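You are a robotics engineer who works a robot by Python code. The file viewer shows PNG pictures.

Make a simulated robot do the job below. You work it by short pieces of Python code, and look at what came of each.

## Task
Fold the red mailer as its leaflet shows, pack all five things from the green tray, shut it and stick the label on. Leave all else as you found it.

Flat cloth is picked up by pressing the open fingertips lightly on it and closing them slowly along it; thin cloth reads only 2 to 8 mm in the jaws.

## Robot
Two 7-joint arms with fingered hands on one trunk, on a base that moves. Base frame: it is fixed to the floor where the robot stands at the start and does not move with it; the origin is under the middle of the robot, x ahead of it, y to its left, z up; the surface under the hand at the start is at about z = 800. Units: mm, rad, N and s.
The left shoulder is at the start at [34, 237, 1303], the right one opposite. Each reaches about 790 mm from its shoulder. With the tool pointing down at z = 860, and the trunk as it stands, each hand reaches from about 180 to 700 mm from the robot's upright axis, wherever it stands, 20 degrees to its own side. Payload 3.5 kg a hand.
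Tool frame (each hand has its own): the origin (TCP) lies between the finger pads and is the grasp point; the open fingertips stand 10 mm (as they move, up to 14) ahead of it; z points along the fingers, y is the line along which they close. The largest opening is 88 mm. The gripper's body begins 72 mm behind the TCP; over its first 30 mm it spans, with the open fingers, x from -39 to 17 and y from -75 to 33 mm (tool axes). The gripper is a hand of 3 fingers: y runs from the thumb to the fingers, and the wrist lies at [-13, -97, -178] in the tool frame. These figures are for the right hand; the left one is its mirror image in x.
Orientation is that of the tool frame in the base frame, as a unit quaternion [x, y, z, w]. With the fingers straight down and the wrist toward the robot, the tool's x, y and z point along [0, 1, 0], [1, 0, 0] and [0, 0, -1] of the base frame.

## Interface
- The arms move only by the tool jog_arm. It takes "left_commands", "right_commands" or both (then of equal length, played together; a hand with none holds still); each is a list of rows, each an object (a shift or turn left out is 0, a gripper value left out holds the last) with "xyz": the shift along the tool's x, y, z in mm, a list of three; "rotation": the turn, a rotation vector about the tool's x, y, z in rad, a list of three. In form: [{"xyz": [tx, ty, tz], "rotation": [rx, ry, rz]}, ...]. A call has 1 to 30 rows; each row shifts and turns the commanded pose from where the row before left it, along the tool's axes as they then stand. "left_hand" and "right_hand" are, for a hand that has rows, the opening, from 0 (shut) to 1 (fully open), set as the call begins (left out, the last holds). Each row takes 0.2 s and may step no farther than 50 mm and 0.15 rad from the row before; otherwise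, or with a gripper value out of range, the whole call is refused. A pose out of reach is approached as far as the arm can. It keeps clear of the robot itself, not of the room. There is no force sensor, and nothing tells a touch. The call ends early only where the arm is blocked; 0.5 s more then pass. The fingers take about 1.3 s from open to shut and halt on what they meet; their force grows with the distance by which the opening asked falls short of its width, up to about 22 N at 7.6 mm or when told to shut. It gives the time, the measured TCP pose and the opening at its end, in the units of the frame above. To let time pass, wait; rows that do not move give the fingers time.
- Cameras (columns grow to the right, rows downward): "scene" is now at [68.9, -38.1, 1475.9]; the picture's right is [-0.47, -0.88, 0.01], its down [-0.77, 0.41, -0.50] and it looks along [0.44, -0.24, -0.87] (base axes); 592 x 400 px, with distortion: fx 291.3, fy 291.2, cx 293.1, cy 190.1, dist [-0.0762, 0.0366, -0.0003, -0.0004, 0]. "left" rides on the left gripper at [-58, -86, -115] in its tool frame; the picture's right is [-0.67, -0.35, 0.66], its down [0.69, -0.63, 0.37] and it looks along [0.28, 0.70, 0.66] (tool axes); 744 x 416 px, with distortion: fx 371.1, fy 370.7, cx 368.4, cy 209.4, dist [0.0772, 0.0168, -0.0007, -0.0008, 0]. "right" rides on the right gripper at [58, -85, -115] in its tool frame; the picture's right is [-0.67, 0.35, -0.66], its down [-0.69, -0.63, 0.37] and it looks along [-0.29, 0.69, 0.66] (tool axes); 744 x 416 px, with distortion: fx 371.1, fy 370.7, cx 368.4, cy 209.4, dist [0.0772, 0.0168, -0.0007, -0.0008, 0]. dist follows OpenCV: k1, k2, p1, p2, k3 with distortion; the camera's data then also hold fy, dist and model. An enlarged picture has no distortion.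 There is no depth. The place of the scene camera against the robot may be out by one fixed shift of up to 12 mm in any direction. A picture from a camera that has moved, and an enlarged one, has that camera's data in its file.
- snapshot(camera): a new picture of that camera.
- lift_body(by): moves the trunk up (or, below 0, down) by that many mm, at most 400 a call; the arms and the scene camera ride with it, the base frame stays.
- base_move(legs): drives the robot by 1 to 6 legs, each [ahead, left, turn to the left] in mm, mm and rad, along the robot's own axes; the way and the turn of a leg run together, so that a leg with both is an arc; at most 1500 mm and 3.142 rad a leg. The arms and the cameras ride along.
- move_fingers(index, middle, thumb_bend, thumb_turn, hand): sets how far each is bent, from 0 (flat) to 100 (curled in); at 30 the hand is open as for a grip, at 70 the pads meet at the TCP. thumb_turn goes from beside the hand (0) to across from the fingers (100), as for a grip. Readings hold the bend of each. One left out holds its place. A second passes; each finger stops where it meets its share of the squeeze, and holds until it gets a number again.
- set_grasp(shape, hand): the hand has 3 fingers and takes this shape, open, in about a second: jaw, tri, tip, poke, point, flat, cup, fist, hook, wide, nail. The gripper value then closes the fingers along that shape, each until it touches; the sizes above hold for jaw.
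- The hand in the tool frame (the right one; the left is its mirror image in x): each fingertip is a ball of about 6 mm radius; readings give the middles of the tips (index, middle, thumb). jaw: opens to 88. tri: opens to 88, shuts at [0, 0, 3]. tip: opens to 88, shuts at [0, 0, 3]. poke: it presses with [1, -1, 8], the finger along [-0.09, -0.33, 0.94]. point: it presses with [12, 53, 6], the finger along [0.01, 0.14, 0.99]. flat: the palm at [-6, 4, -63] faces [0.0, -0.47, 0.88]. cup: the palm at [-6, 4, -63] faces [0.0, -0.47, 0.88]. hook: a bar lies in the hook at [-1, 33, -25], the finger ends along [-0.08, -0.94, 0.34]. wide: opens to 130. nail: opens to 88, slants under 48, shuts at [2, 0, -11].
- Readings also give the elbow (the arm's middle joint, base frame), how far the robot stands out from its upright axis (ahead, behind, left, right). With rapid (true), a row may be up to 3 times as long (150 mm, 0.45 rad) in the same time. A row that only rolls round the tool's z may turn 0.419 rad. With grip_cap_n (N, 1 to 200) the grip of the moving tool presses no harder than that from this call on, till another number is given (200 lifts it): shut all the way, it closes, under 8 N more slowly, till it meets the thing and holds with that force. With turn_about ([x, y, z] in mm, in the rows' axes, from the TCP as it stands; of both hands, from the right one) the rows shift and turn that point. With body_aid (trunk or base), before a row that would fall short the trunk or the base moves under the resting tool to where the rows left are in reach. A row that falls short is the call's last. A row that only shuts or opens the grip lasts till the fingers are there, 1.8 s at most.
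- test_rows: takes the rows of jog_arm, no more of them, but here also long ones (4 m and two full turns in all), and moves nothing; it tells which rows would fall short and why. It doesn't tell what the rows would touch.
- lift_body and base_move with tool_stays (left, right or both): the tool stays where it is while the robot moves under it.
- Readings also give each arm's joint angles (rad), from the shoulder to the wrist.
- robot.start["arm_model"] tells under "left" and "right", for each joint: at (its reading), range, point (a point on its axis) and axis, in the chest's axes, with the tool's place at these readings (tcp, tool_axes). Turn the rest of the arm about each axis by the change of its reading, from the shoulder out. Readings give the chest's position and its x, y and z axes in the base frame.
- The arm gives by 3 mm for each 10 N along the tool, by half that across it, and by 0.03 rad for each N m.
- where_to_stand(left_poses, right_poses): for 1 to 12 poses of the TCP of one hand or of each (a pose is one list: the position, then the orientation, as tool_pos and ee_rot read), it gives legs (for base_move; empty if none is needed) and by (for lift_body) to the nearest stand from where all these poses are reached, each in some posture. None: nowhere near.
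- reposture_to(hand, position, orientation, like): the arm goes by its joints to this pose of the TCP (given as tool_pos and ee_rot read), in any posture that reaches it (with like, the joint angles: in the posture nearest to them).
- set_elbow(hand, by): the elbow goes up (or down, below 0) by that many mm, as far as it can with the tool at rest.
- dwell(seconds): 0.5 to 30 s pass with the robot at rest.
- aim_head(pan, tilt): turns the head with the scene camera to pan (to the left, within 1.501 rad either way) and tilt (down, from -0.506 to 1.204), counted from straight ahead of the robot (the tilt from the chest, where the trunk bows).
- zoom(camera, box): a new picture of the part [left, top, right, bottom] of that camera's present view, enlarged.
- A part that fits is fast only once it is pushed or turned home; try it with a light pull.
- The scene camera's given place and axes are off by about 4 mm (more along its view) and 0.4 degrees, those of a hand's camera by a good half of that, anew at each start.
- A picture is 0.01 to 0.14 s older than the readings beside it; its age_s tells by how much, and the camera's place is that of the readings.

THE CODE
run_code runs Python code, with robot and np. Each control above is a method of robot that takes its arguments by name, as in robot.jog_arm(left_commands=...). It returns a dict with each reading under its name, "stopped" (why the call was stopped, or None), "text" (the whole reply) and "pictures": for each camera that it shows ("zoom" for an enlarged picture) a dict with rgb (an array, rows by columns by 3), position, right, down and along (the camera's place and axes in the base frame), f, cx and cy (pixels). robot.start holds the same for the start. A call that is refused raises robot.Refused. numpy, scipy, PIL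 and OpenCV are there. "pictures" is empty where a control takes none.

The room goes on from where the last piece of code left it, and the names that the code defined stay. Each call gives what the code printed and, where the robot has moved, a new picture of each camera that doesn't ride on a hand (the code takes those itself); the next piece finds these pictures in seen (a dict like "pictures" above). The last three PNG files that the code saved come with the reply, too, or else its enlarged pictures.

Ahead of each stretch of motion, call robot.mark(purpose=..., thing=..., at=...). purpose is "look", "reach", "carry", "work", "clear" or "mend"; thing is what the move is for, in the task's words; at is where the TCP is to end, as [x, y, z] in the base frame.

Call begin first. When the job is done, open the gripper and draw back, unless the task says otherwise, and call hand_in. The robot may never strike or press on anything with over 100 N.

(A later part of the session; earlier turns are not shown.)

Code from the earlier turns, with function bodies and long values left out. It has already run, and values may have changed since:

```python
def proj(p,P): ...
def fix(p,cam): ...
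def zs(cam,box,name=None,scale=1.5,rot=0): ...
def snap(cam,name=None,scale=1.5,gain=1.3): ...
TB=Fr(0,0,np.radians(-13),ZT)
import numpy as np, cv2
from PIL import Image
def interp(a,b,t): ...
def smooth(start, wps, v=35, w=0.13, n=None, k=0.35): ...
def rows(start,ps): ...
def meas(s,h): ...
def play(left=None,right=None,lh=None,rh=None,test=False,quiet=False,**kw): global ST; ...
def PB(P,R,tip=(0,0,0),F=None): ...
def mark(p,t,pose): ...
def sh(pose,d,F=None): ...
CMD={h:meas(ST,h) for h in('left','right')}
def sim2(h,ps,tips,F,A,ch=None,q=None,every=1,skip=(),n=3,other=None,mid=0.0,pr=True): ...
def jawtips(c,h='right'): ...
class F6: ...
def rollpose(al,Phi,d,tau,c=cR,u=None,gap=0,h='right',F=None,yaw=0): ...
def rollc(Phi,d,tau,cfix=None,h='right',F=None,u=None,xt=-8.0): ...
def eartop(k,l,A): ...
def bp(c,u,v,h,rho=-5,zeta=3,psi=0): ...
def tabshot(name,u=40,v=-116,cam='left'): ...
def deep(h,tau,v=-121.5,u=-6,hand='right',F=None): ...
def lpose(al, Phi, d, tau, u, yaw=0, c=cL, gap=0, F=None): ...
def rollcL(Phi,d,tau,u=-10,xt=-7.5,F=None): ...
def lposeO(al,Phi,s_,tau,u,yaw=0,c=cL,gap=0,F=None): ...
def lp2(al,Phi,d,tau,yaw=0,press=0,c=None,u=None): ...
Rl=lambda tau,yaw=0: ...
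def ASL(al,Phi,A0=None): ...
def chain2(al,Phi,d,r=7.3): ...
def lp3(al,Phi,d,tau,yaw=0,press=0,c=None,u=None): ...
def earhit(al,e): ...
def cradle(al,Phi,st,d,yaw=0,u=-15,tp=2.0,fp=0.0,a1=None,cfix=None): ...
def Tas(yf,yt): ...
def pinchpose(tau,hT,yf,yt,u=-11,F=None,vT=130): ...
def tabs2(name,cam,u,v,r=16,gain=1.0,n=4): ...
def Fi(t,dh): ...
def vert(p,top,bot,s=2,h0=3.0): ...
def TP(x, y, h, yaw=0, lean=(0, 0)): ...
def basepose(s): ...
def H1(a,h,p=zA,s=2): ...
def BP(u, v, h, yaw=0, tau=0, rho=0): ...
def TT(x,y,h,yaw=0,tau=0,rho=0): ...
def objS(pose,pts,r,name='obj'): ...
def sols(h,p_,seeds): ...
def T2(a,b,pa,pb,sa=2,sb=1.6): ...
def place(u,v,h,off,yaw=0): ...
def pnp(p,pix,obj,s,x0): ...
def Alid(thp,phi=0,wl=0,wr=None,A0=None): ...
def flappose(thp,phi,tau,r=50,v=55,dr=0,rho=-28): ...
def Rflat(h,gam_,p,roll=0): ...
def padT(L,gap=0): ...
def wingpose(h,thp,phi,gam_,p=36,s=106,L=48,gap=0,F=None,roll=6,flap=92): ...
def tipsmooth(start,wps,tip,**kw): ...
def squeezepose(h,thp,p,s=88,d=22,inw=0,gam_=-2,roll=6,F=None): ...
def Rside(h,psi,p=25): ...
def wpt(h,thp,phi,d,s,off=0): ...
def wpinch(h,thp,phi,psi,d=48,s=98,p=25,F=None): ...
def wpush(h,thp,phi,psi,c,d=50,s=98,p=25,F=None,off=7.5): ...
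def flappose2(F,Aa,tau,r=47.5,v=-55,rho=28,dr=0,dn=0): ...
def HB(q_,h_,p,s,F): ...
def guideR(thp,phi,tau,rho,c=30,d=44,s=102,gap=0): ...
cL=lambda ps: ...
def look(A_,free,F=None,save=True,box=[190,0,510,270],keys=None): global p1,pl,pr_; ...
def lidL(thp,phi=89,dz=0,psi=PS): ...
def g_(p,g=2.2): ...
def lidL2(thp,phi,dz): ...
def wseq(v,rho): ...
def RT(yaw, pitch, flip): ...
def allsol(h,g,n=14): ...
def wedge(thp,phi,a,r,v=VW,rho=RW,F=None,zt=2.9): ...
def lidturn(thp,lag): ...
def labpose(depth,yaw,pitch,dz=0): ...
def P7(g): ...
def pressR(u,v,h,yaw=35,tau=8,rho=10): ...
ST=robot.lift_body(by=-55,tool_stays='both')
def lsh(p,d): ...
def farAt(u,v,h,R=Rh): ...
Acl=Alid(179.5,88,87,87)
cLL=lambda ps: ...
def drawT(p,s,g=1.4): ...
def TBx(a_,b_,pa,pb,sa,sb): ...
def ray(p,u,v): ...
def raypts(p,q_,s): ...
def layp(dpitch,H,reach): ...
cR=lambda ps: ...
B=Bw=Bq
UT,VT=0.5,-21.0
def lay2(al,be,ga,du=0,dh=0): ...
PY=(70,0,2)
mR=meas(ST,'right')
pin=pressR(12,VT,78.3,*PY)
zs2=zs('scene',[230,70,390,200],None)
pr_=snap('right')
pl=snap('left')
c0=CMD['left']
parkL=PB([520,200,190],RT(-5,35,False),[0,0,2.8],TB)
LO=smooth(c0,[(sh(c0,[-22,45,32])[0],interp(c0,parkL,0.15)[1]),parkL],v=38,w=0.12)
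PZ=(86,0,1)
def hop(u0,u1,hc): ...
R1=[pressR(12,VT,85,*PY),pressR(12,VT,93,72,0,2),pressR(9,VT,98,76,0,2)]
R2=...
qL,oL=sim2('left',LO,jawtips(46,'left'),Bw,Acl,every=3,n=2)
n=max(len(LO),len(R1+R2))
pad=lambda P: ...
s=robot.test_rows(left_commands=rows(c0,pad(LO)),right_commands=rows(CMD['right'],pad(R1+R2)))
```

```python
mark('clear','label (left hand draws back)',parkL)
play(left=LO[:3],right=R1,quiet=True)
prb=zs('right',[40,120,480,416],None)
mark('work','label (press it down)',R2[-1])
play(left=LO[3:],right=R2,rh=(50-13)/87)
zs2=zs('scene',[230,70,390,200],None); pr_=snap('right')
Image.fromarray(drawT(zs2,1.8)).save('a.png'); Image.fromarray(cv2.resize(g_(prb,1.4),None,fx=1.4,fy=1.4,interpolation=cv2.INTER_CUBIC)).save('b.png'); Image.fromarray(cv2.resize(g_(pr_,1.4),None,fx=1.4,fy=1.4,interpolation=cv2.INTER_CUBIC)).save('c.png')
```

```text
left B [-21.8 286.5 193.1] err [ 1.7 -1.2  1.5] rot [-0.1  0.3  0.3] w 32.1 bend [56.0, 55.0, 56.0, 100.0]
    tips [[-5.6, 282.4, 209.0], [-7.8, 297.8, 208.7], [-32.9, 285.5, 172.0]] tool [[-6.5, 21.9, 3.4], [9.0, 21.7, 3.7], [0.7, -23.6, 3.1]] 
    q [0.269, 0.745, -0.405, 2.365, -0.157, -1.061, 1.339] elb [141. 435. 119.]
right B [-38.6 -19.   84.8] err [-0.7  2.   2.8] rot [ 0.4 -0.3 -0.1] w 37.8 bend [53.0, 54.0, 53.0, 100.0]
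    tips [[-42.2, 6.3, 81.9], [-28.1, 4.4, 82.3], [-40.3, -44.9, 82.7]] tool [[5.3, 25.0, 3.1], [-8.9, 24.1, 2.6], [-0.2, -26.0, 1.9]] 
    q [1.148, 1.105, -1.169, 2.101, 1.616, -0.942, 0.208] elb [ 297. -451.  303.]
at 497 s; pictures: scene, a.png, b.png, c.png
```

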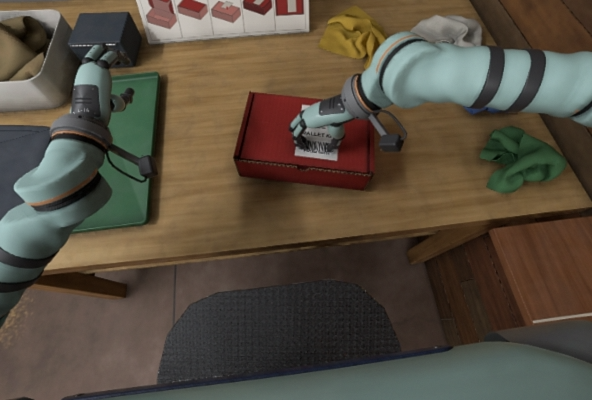

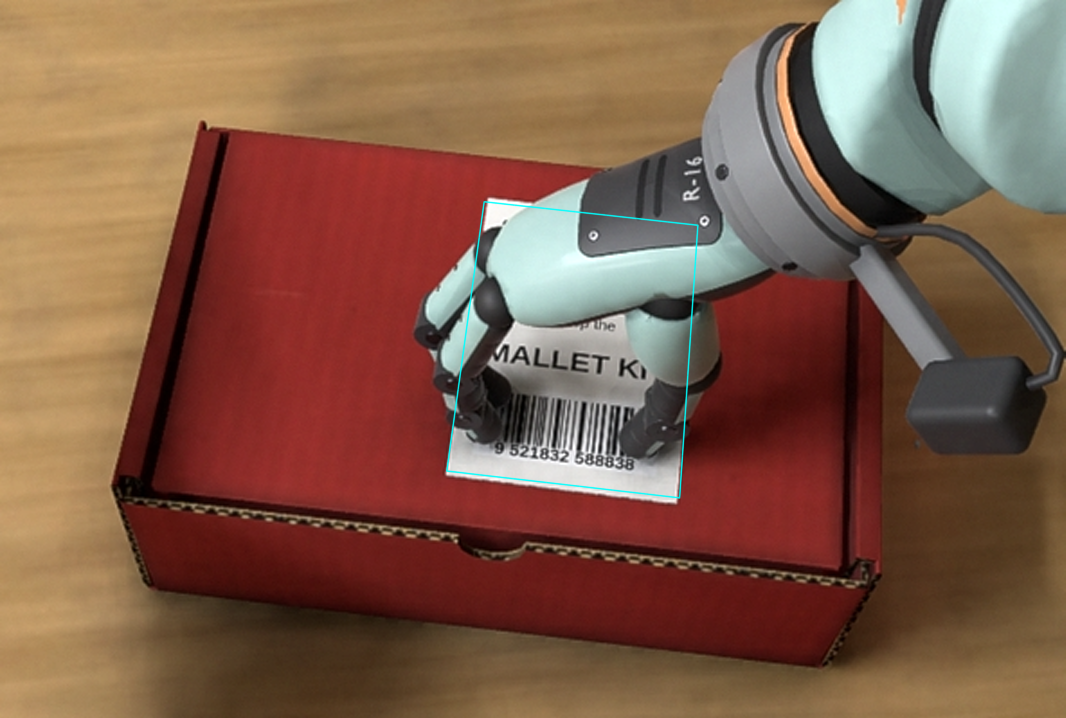

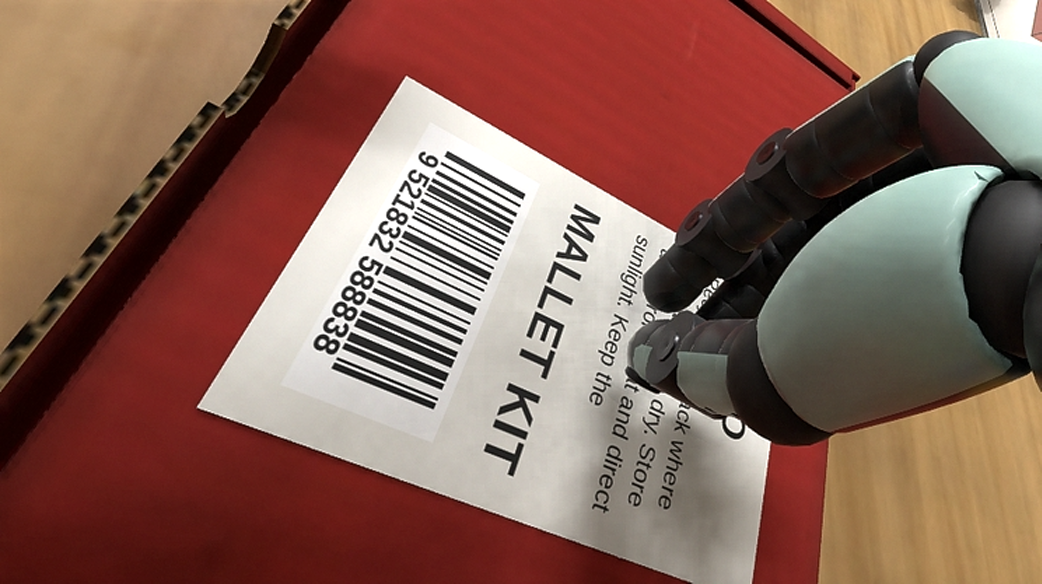

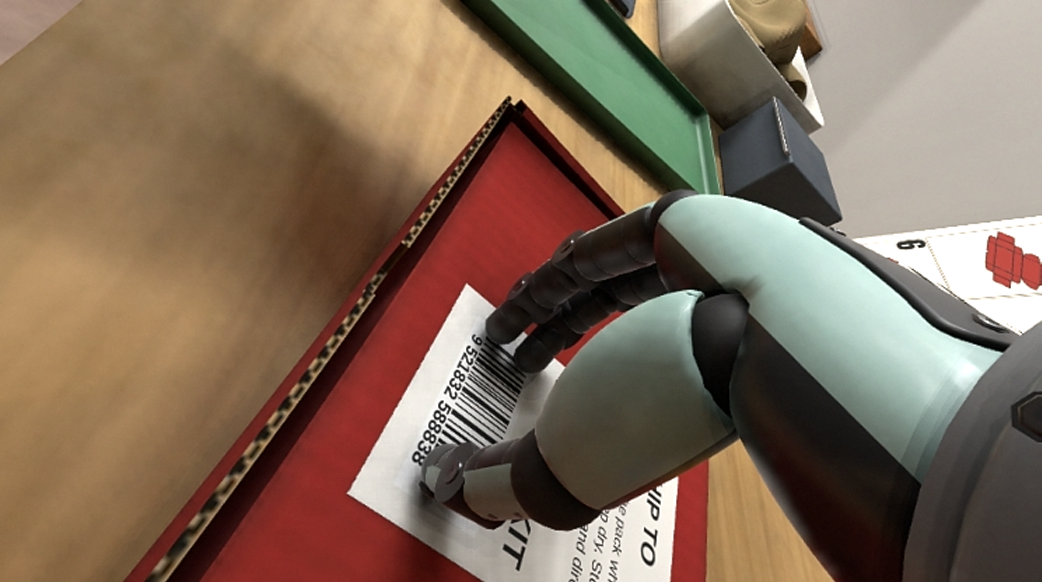

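```python
def hop(u0,u1,hc): return [pressR(u0+1,VT,89,*PZ),pressR(u0+0.5*(u1-u0),VT,94,*PZ),pressR(u1-2,VT,88,*PZ),pressR(u1,VT,hc,*PZ),pressR(u1,VT,hc,*PZ),pressR(u1,VT,hc,*PZ)]
P1=[pressR(-38,VT,78.0,*PZ)]+hop(-38,-2,79.0)
mark('work','label (press it down)',P1[-1])
play(right=P1)
P2=hop(-2,36,79.5)
mark('work','label (press it down)',P2[-1])
play(right=P2)
pr_=snap('right'); Image.fromarray(cv2.resize(g_(pr_,1.4),None,fx=1.4,fy=1.4,interpolation=cv2.INTER_CUBIC)).save('c.png')
```

```text
left B [-22.2 286.4 193.3] err [ 1.3 -1.3  1.7] rot [-0.1  0.3  0.3] w 32.1 bend [56.0, 55.0, 56.0, 100.0]
    tips [[-6.0, 282.3, 209.2], [-8.2, 297.7, 208.9], [-33.3, 285.4, 172.2]] tool [[-6.5, 21.9, 3.4], [9.0, 21.7, 3.7], [0.7, -23.6, 3.1]] 
    q [0.269, 0.745, -0.405, 2.365, -0.157, -1.059, 1.339] elb [141. 435. 119.]
right B [ -1.7 -19.   84.4] err [0.2 2.  2.4] rot [ 0.3 -0.3  0. ] w 38.4 bend [53.0, 54.0, 53.0, 100.0]
    tips [[-5.3, 6.3, 81.5], [8.8, 4.4, 81.8], [-3.4, -45.0, 82.4]] tool [[5.3, 25.0, 3.1], [-8.9, 24.1, 2.6], [-0.2, -26.0, 1.9]] 
    q [1.169, 1.075, -1.155, 1.958, 1.744, -0.955, 0.054] elb [ 301. -445.  303.]
left B [-22.3 286.6 193.2] err [ 1.2 -1.1  1.6] rot [-0.1  0.4  0.2] w 32.1 bend [56.0, 55.0, 56.0, 100.0]
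    tips [[-6.1, 282.5, 209.1], [-8.3, 297.9, 208.7], [-33.4, 285.5, 172.2]] tool [[-6.5, 21.9, 3.4], [9.0, 21.7, 3.7], [0.7, -23.6, 3.1]] 
    q [0.269, 0.745, -0.405, 2.365, -0.157, -1.059, 1.339] elb [141. 435. 119.]
right B [ 35.1 -19.8  86.1] err [-1.   1.2  3.6] rot [ 0.4 -0.2  0. ] w 38.6 bend [53.0, 54.0, 52.0, 100.0]
    tips [[31.5, 5.6, 83.2], [45.6, 3.7, 83.5], [32.1, -45.0, 83.9]] tool [[5.3, 25.0, 3.1], [-8.9, 24.1, 2.6], [1.2, -25.4, 2.1]] 
    q [1.187, 1.033, -1.133, 1.801, 1.864, -0.993, -0.086] elb [ 309. -437.  298.]
at 501 s; pictures: scene, c.png
```

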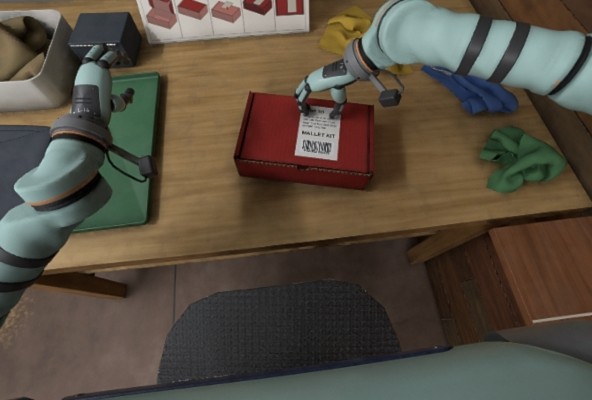

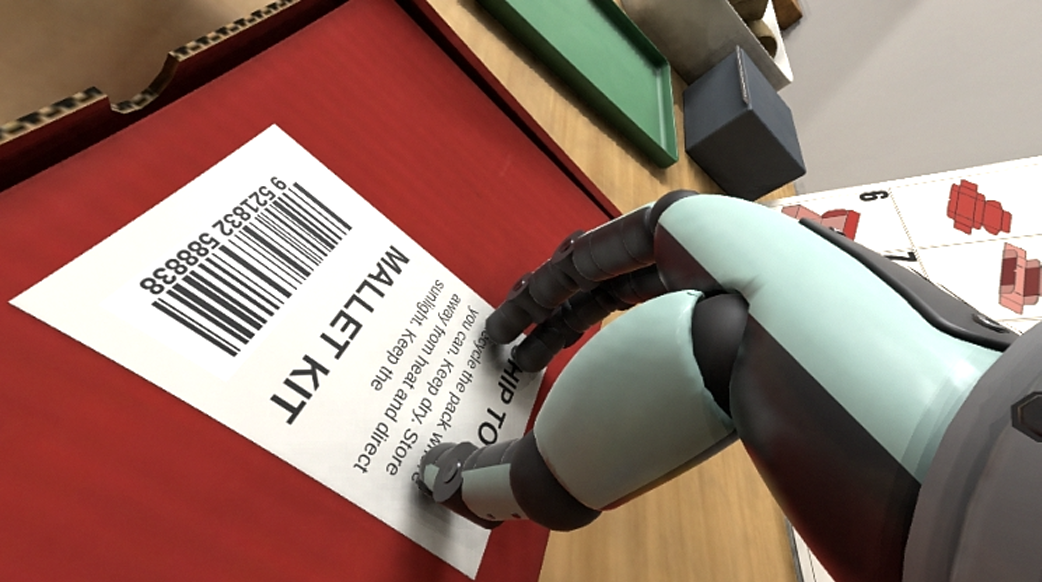

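```python
c0=CMD['right']
parkR=pressR(45,-205,205,60,5,10)
up1=[pressR(36,VT,90,*PZ),pressR(36,VT-3,108,*PZ)]
RO=smooth(up1[-1],[(Bw.w([40,-90,165]),interp(up1[-1],parkR,0.4)[1]),parkR],v=38,w=0.12)
s=robot.test_rows(right_commands=rows(c0,up1+RO)); print(len(RO),s['text'].split('\n')[0])
if 'every' in s['text']:
    mark('clear','red mailer (hands clear)',parkR)
    play(right=up1,quiet=True)
    pr1=snap('right')
    play(left=[CMD['left']],right=RO,rh=1.0,lh=0.66)
    zs2=zs('scene',[220,75,390,200],None); pr_=snap('right'); pl=snap('left')
    Image.fromarray(cv2.resize(g_(zs2,1.4),None,fx=1.9,fy=1.9,interpolation=cv2.INTER_CUBIC)).save('a.png')
    Image.fromarray(cv2.resize(g_(pr1,1.3),None,fx=1.4,fy=1.4,interpolation=cv2.INTER_CUBIC)).save('b.png'); Image.fromarray(cv2.resize(g_(pr_,1.4),None,fx=1.4,fy=1.4,interpolation=cv2.INTER_CUBIC)).save('c.png')
```

```text
7 every row is in reach
left B [-21.6 286.  192.6] err [ 1.9 -1.6  1. ] rot [-0.2  0.4  0.1] w 82.4 bend [32.0, 31.0, 34.0, 98.0]
    tips [[9.1, 285.6, 229.7], [7.9, 299.7, 230.4], [-48.4, 281.7, 151.8]] tool [[-5.1, 47.8, 3.2], [9.0, 48.9, 3.5], [-0.2, -49.0, 1.5]] 
    q [0.269, 0.747, -0.403, 2.368, -0.154, -1.063, 1.337] elb [140. 431. 114.]
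right B [  45.5 -204.7  208.7] err [0.2 0.8 0.8] rot [-0.1 -0.2 -0.1] w 86.0 bend [31.0, 30.0, 30.0, 97.0]
    tips [[65.6, -159.7, 212.0], [77.4, -165.4, 207.3], [20.8, -247.7, 203.5]] tool [[4.9, 49.1, 1.9], [-8.8, 49.7, 4.4], [-0.4, -49.8, 0.8]] 
    q [1.035, 1.724, -0.918, 1.965, 2.429, -0.925, -0.19] elb [ 160. -526.  410.]
at 505 s; pictures: scene, a.png, b.png, c.png
```

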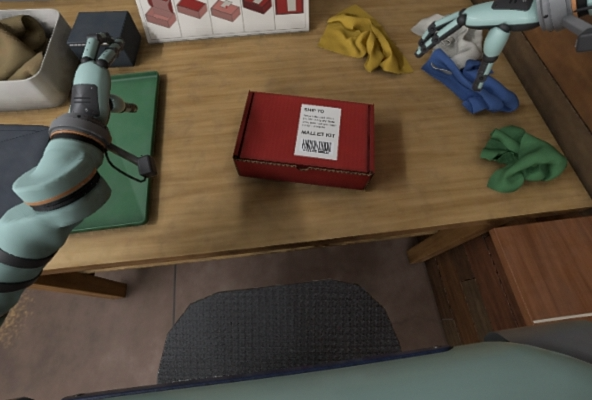

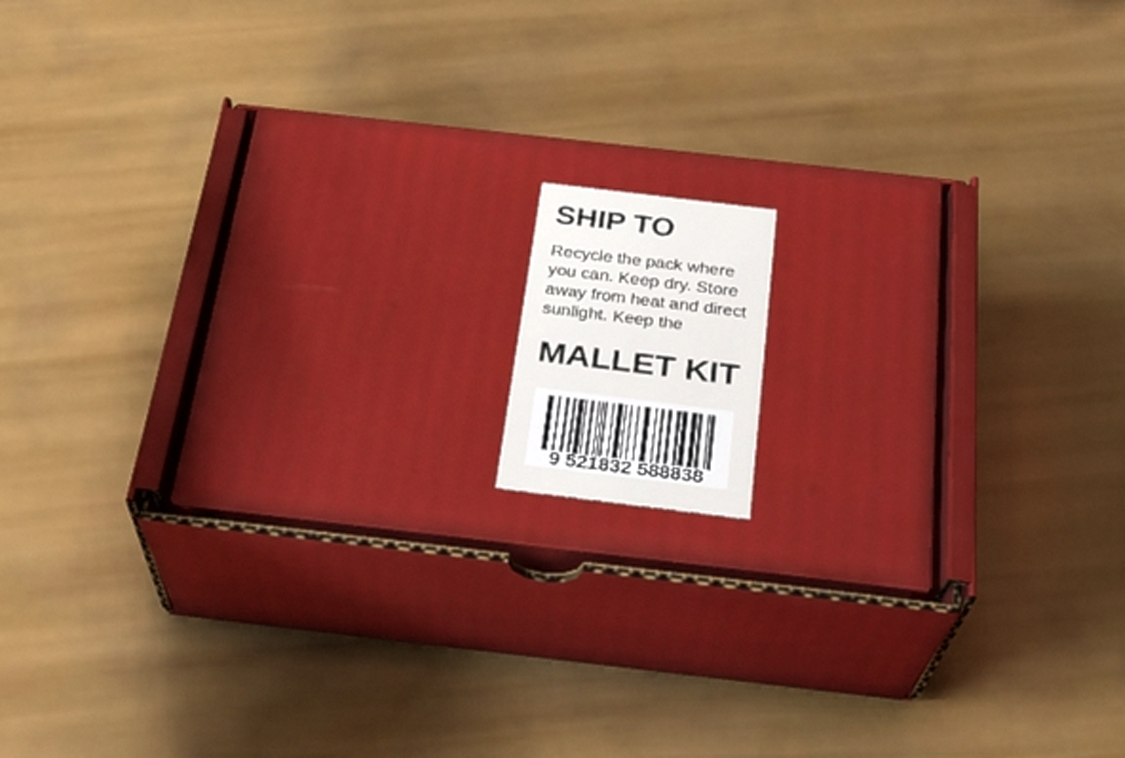

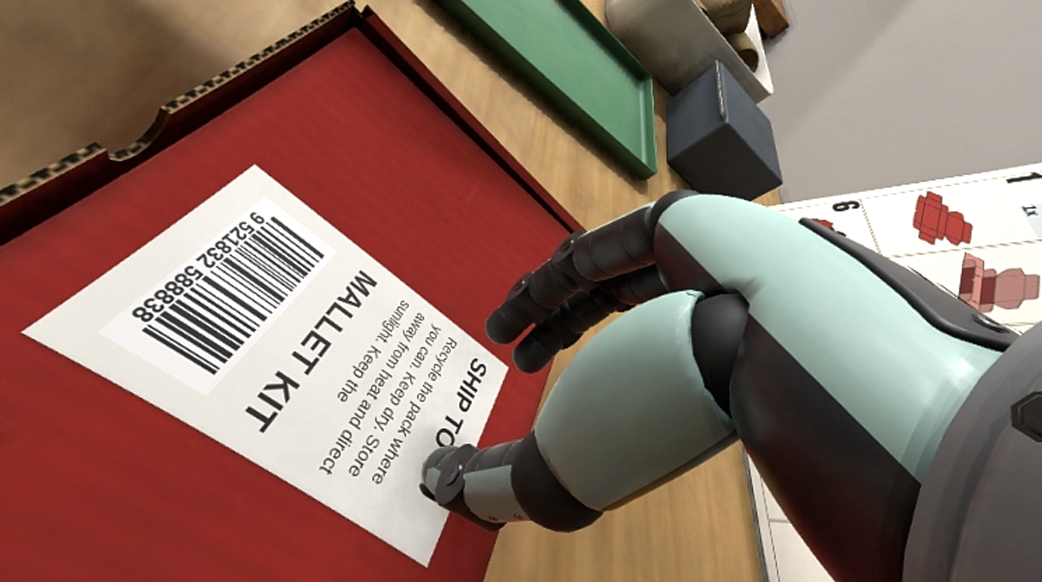

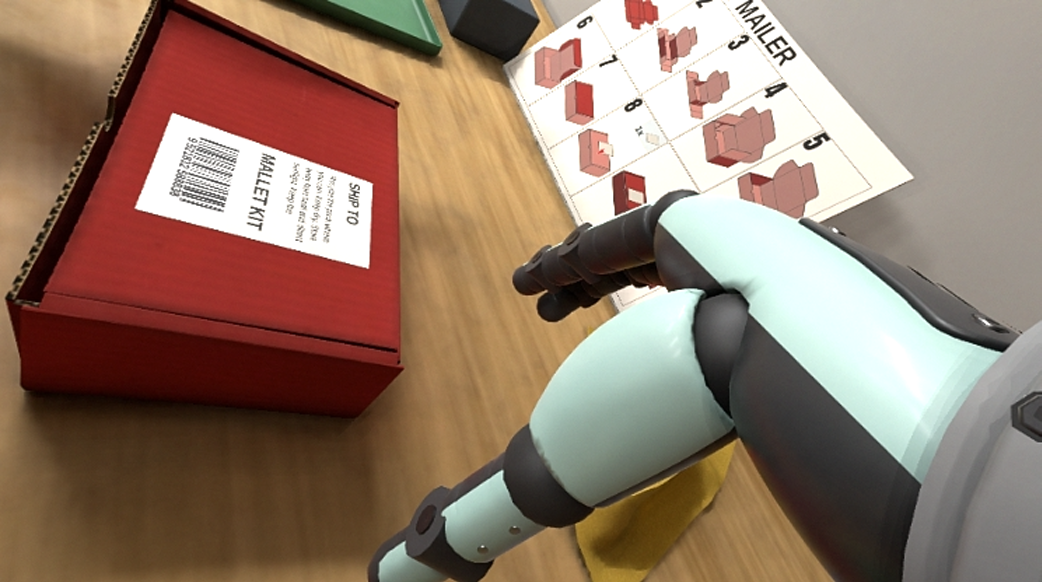

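```python
sc={'fl':(541,183),'fr':(777,210),'nr':(750,519),'nl':(495,487)}; rc={'fl':(372,181),'fr':(369,268),'nr':(135,208),'nl':(173,113)}
Lc={k:TBx(sc[k],rc[k],zs2,pr_,1.9,1.4) for k in sc}; print(Lc)
lidc={'nl':TBx((171,503),(167,9),zs2,pr_,1.9,1.4)}; print(lidc)
Hh=cv2.getPerspectiveTransform(np.float32([[223,103],[979,183],[975,598],[127,499]]),np.float32([[76.2,125],[76.2,-125],[-76.2,-125],[-76.2,125]]))
Lq=cv2.perspectiveTransform(np.float32([[sc[k] for k in sc]]),Hh)[0]; print(Lq.round(1),Lq.mean(0))
def top(p,h=10):
    xs=np.arange(1000,250,-1.5); ys=np.arange(700,-700,-1.5); X,Y=np.meshgrid(xs,ys,indexing='ij')
    uv=proj(p,TB.w(np.c_[X.ravel(),Y.ravel(),np.full(X.size,h)])).reshape(*X.shape,2).astype(np.float32)
    im=cv2.remap(g_(p,1.4),uv[...,0],uv[...,1],cv2.INTER_LINEAR)
    for y in range(-600,700,100): cv2.line(im,(int((700-y)/1.5),0),(int((700-y)/1.5),im.shape[0]),(255,255,255),1)
    for x in range(300,1000,100): cv2.line(im,(0,int((1000-x)/1.5)),(im.shape[1],int((1000-x)/1.5)),(255,255,255),1)
    return im
p0=fix(dict(robot.start['pictures']['scene']),'scene'); pN=snap('scene')
Image.fromarray(np.vstack([top(p0),top(pN)])).save('a.png')
```

```text
{'fl': (array([55.5, 15.7, 77.6]), 1.5), 'fr': (array([ 55.3, -61. ,  77.3]), 1.6), 'nr': (array([-58.3, -59.7,  74. ]), 1.5), 'nl': (array([-57. ,  16.7,  72.7]), 1.8)}
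{'nl': (array([-75. , 111.4,  70.9]), 2.6)}
[[ 57.1  16.5]
 [ 56.4 -60.3]
 [-58.6 -58.7]
 [-57.8  17.4]] [ -0.718 -21.27 ]
at 505 s; pictures: a.png
```

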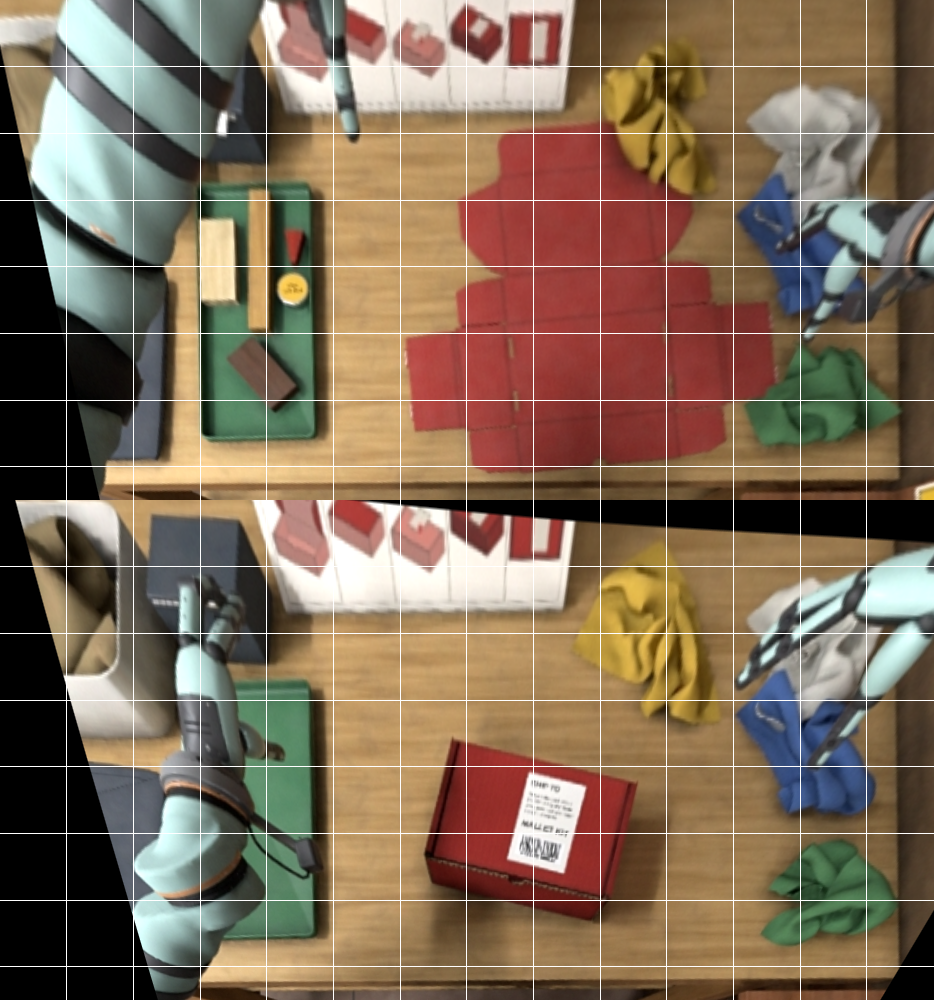

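Request:
hand_in()

```text
Handed in.
```

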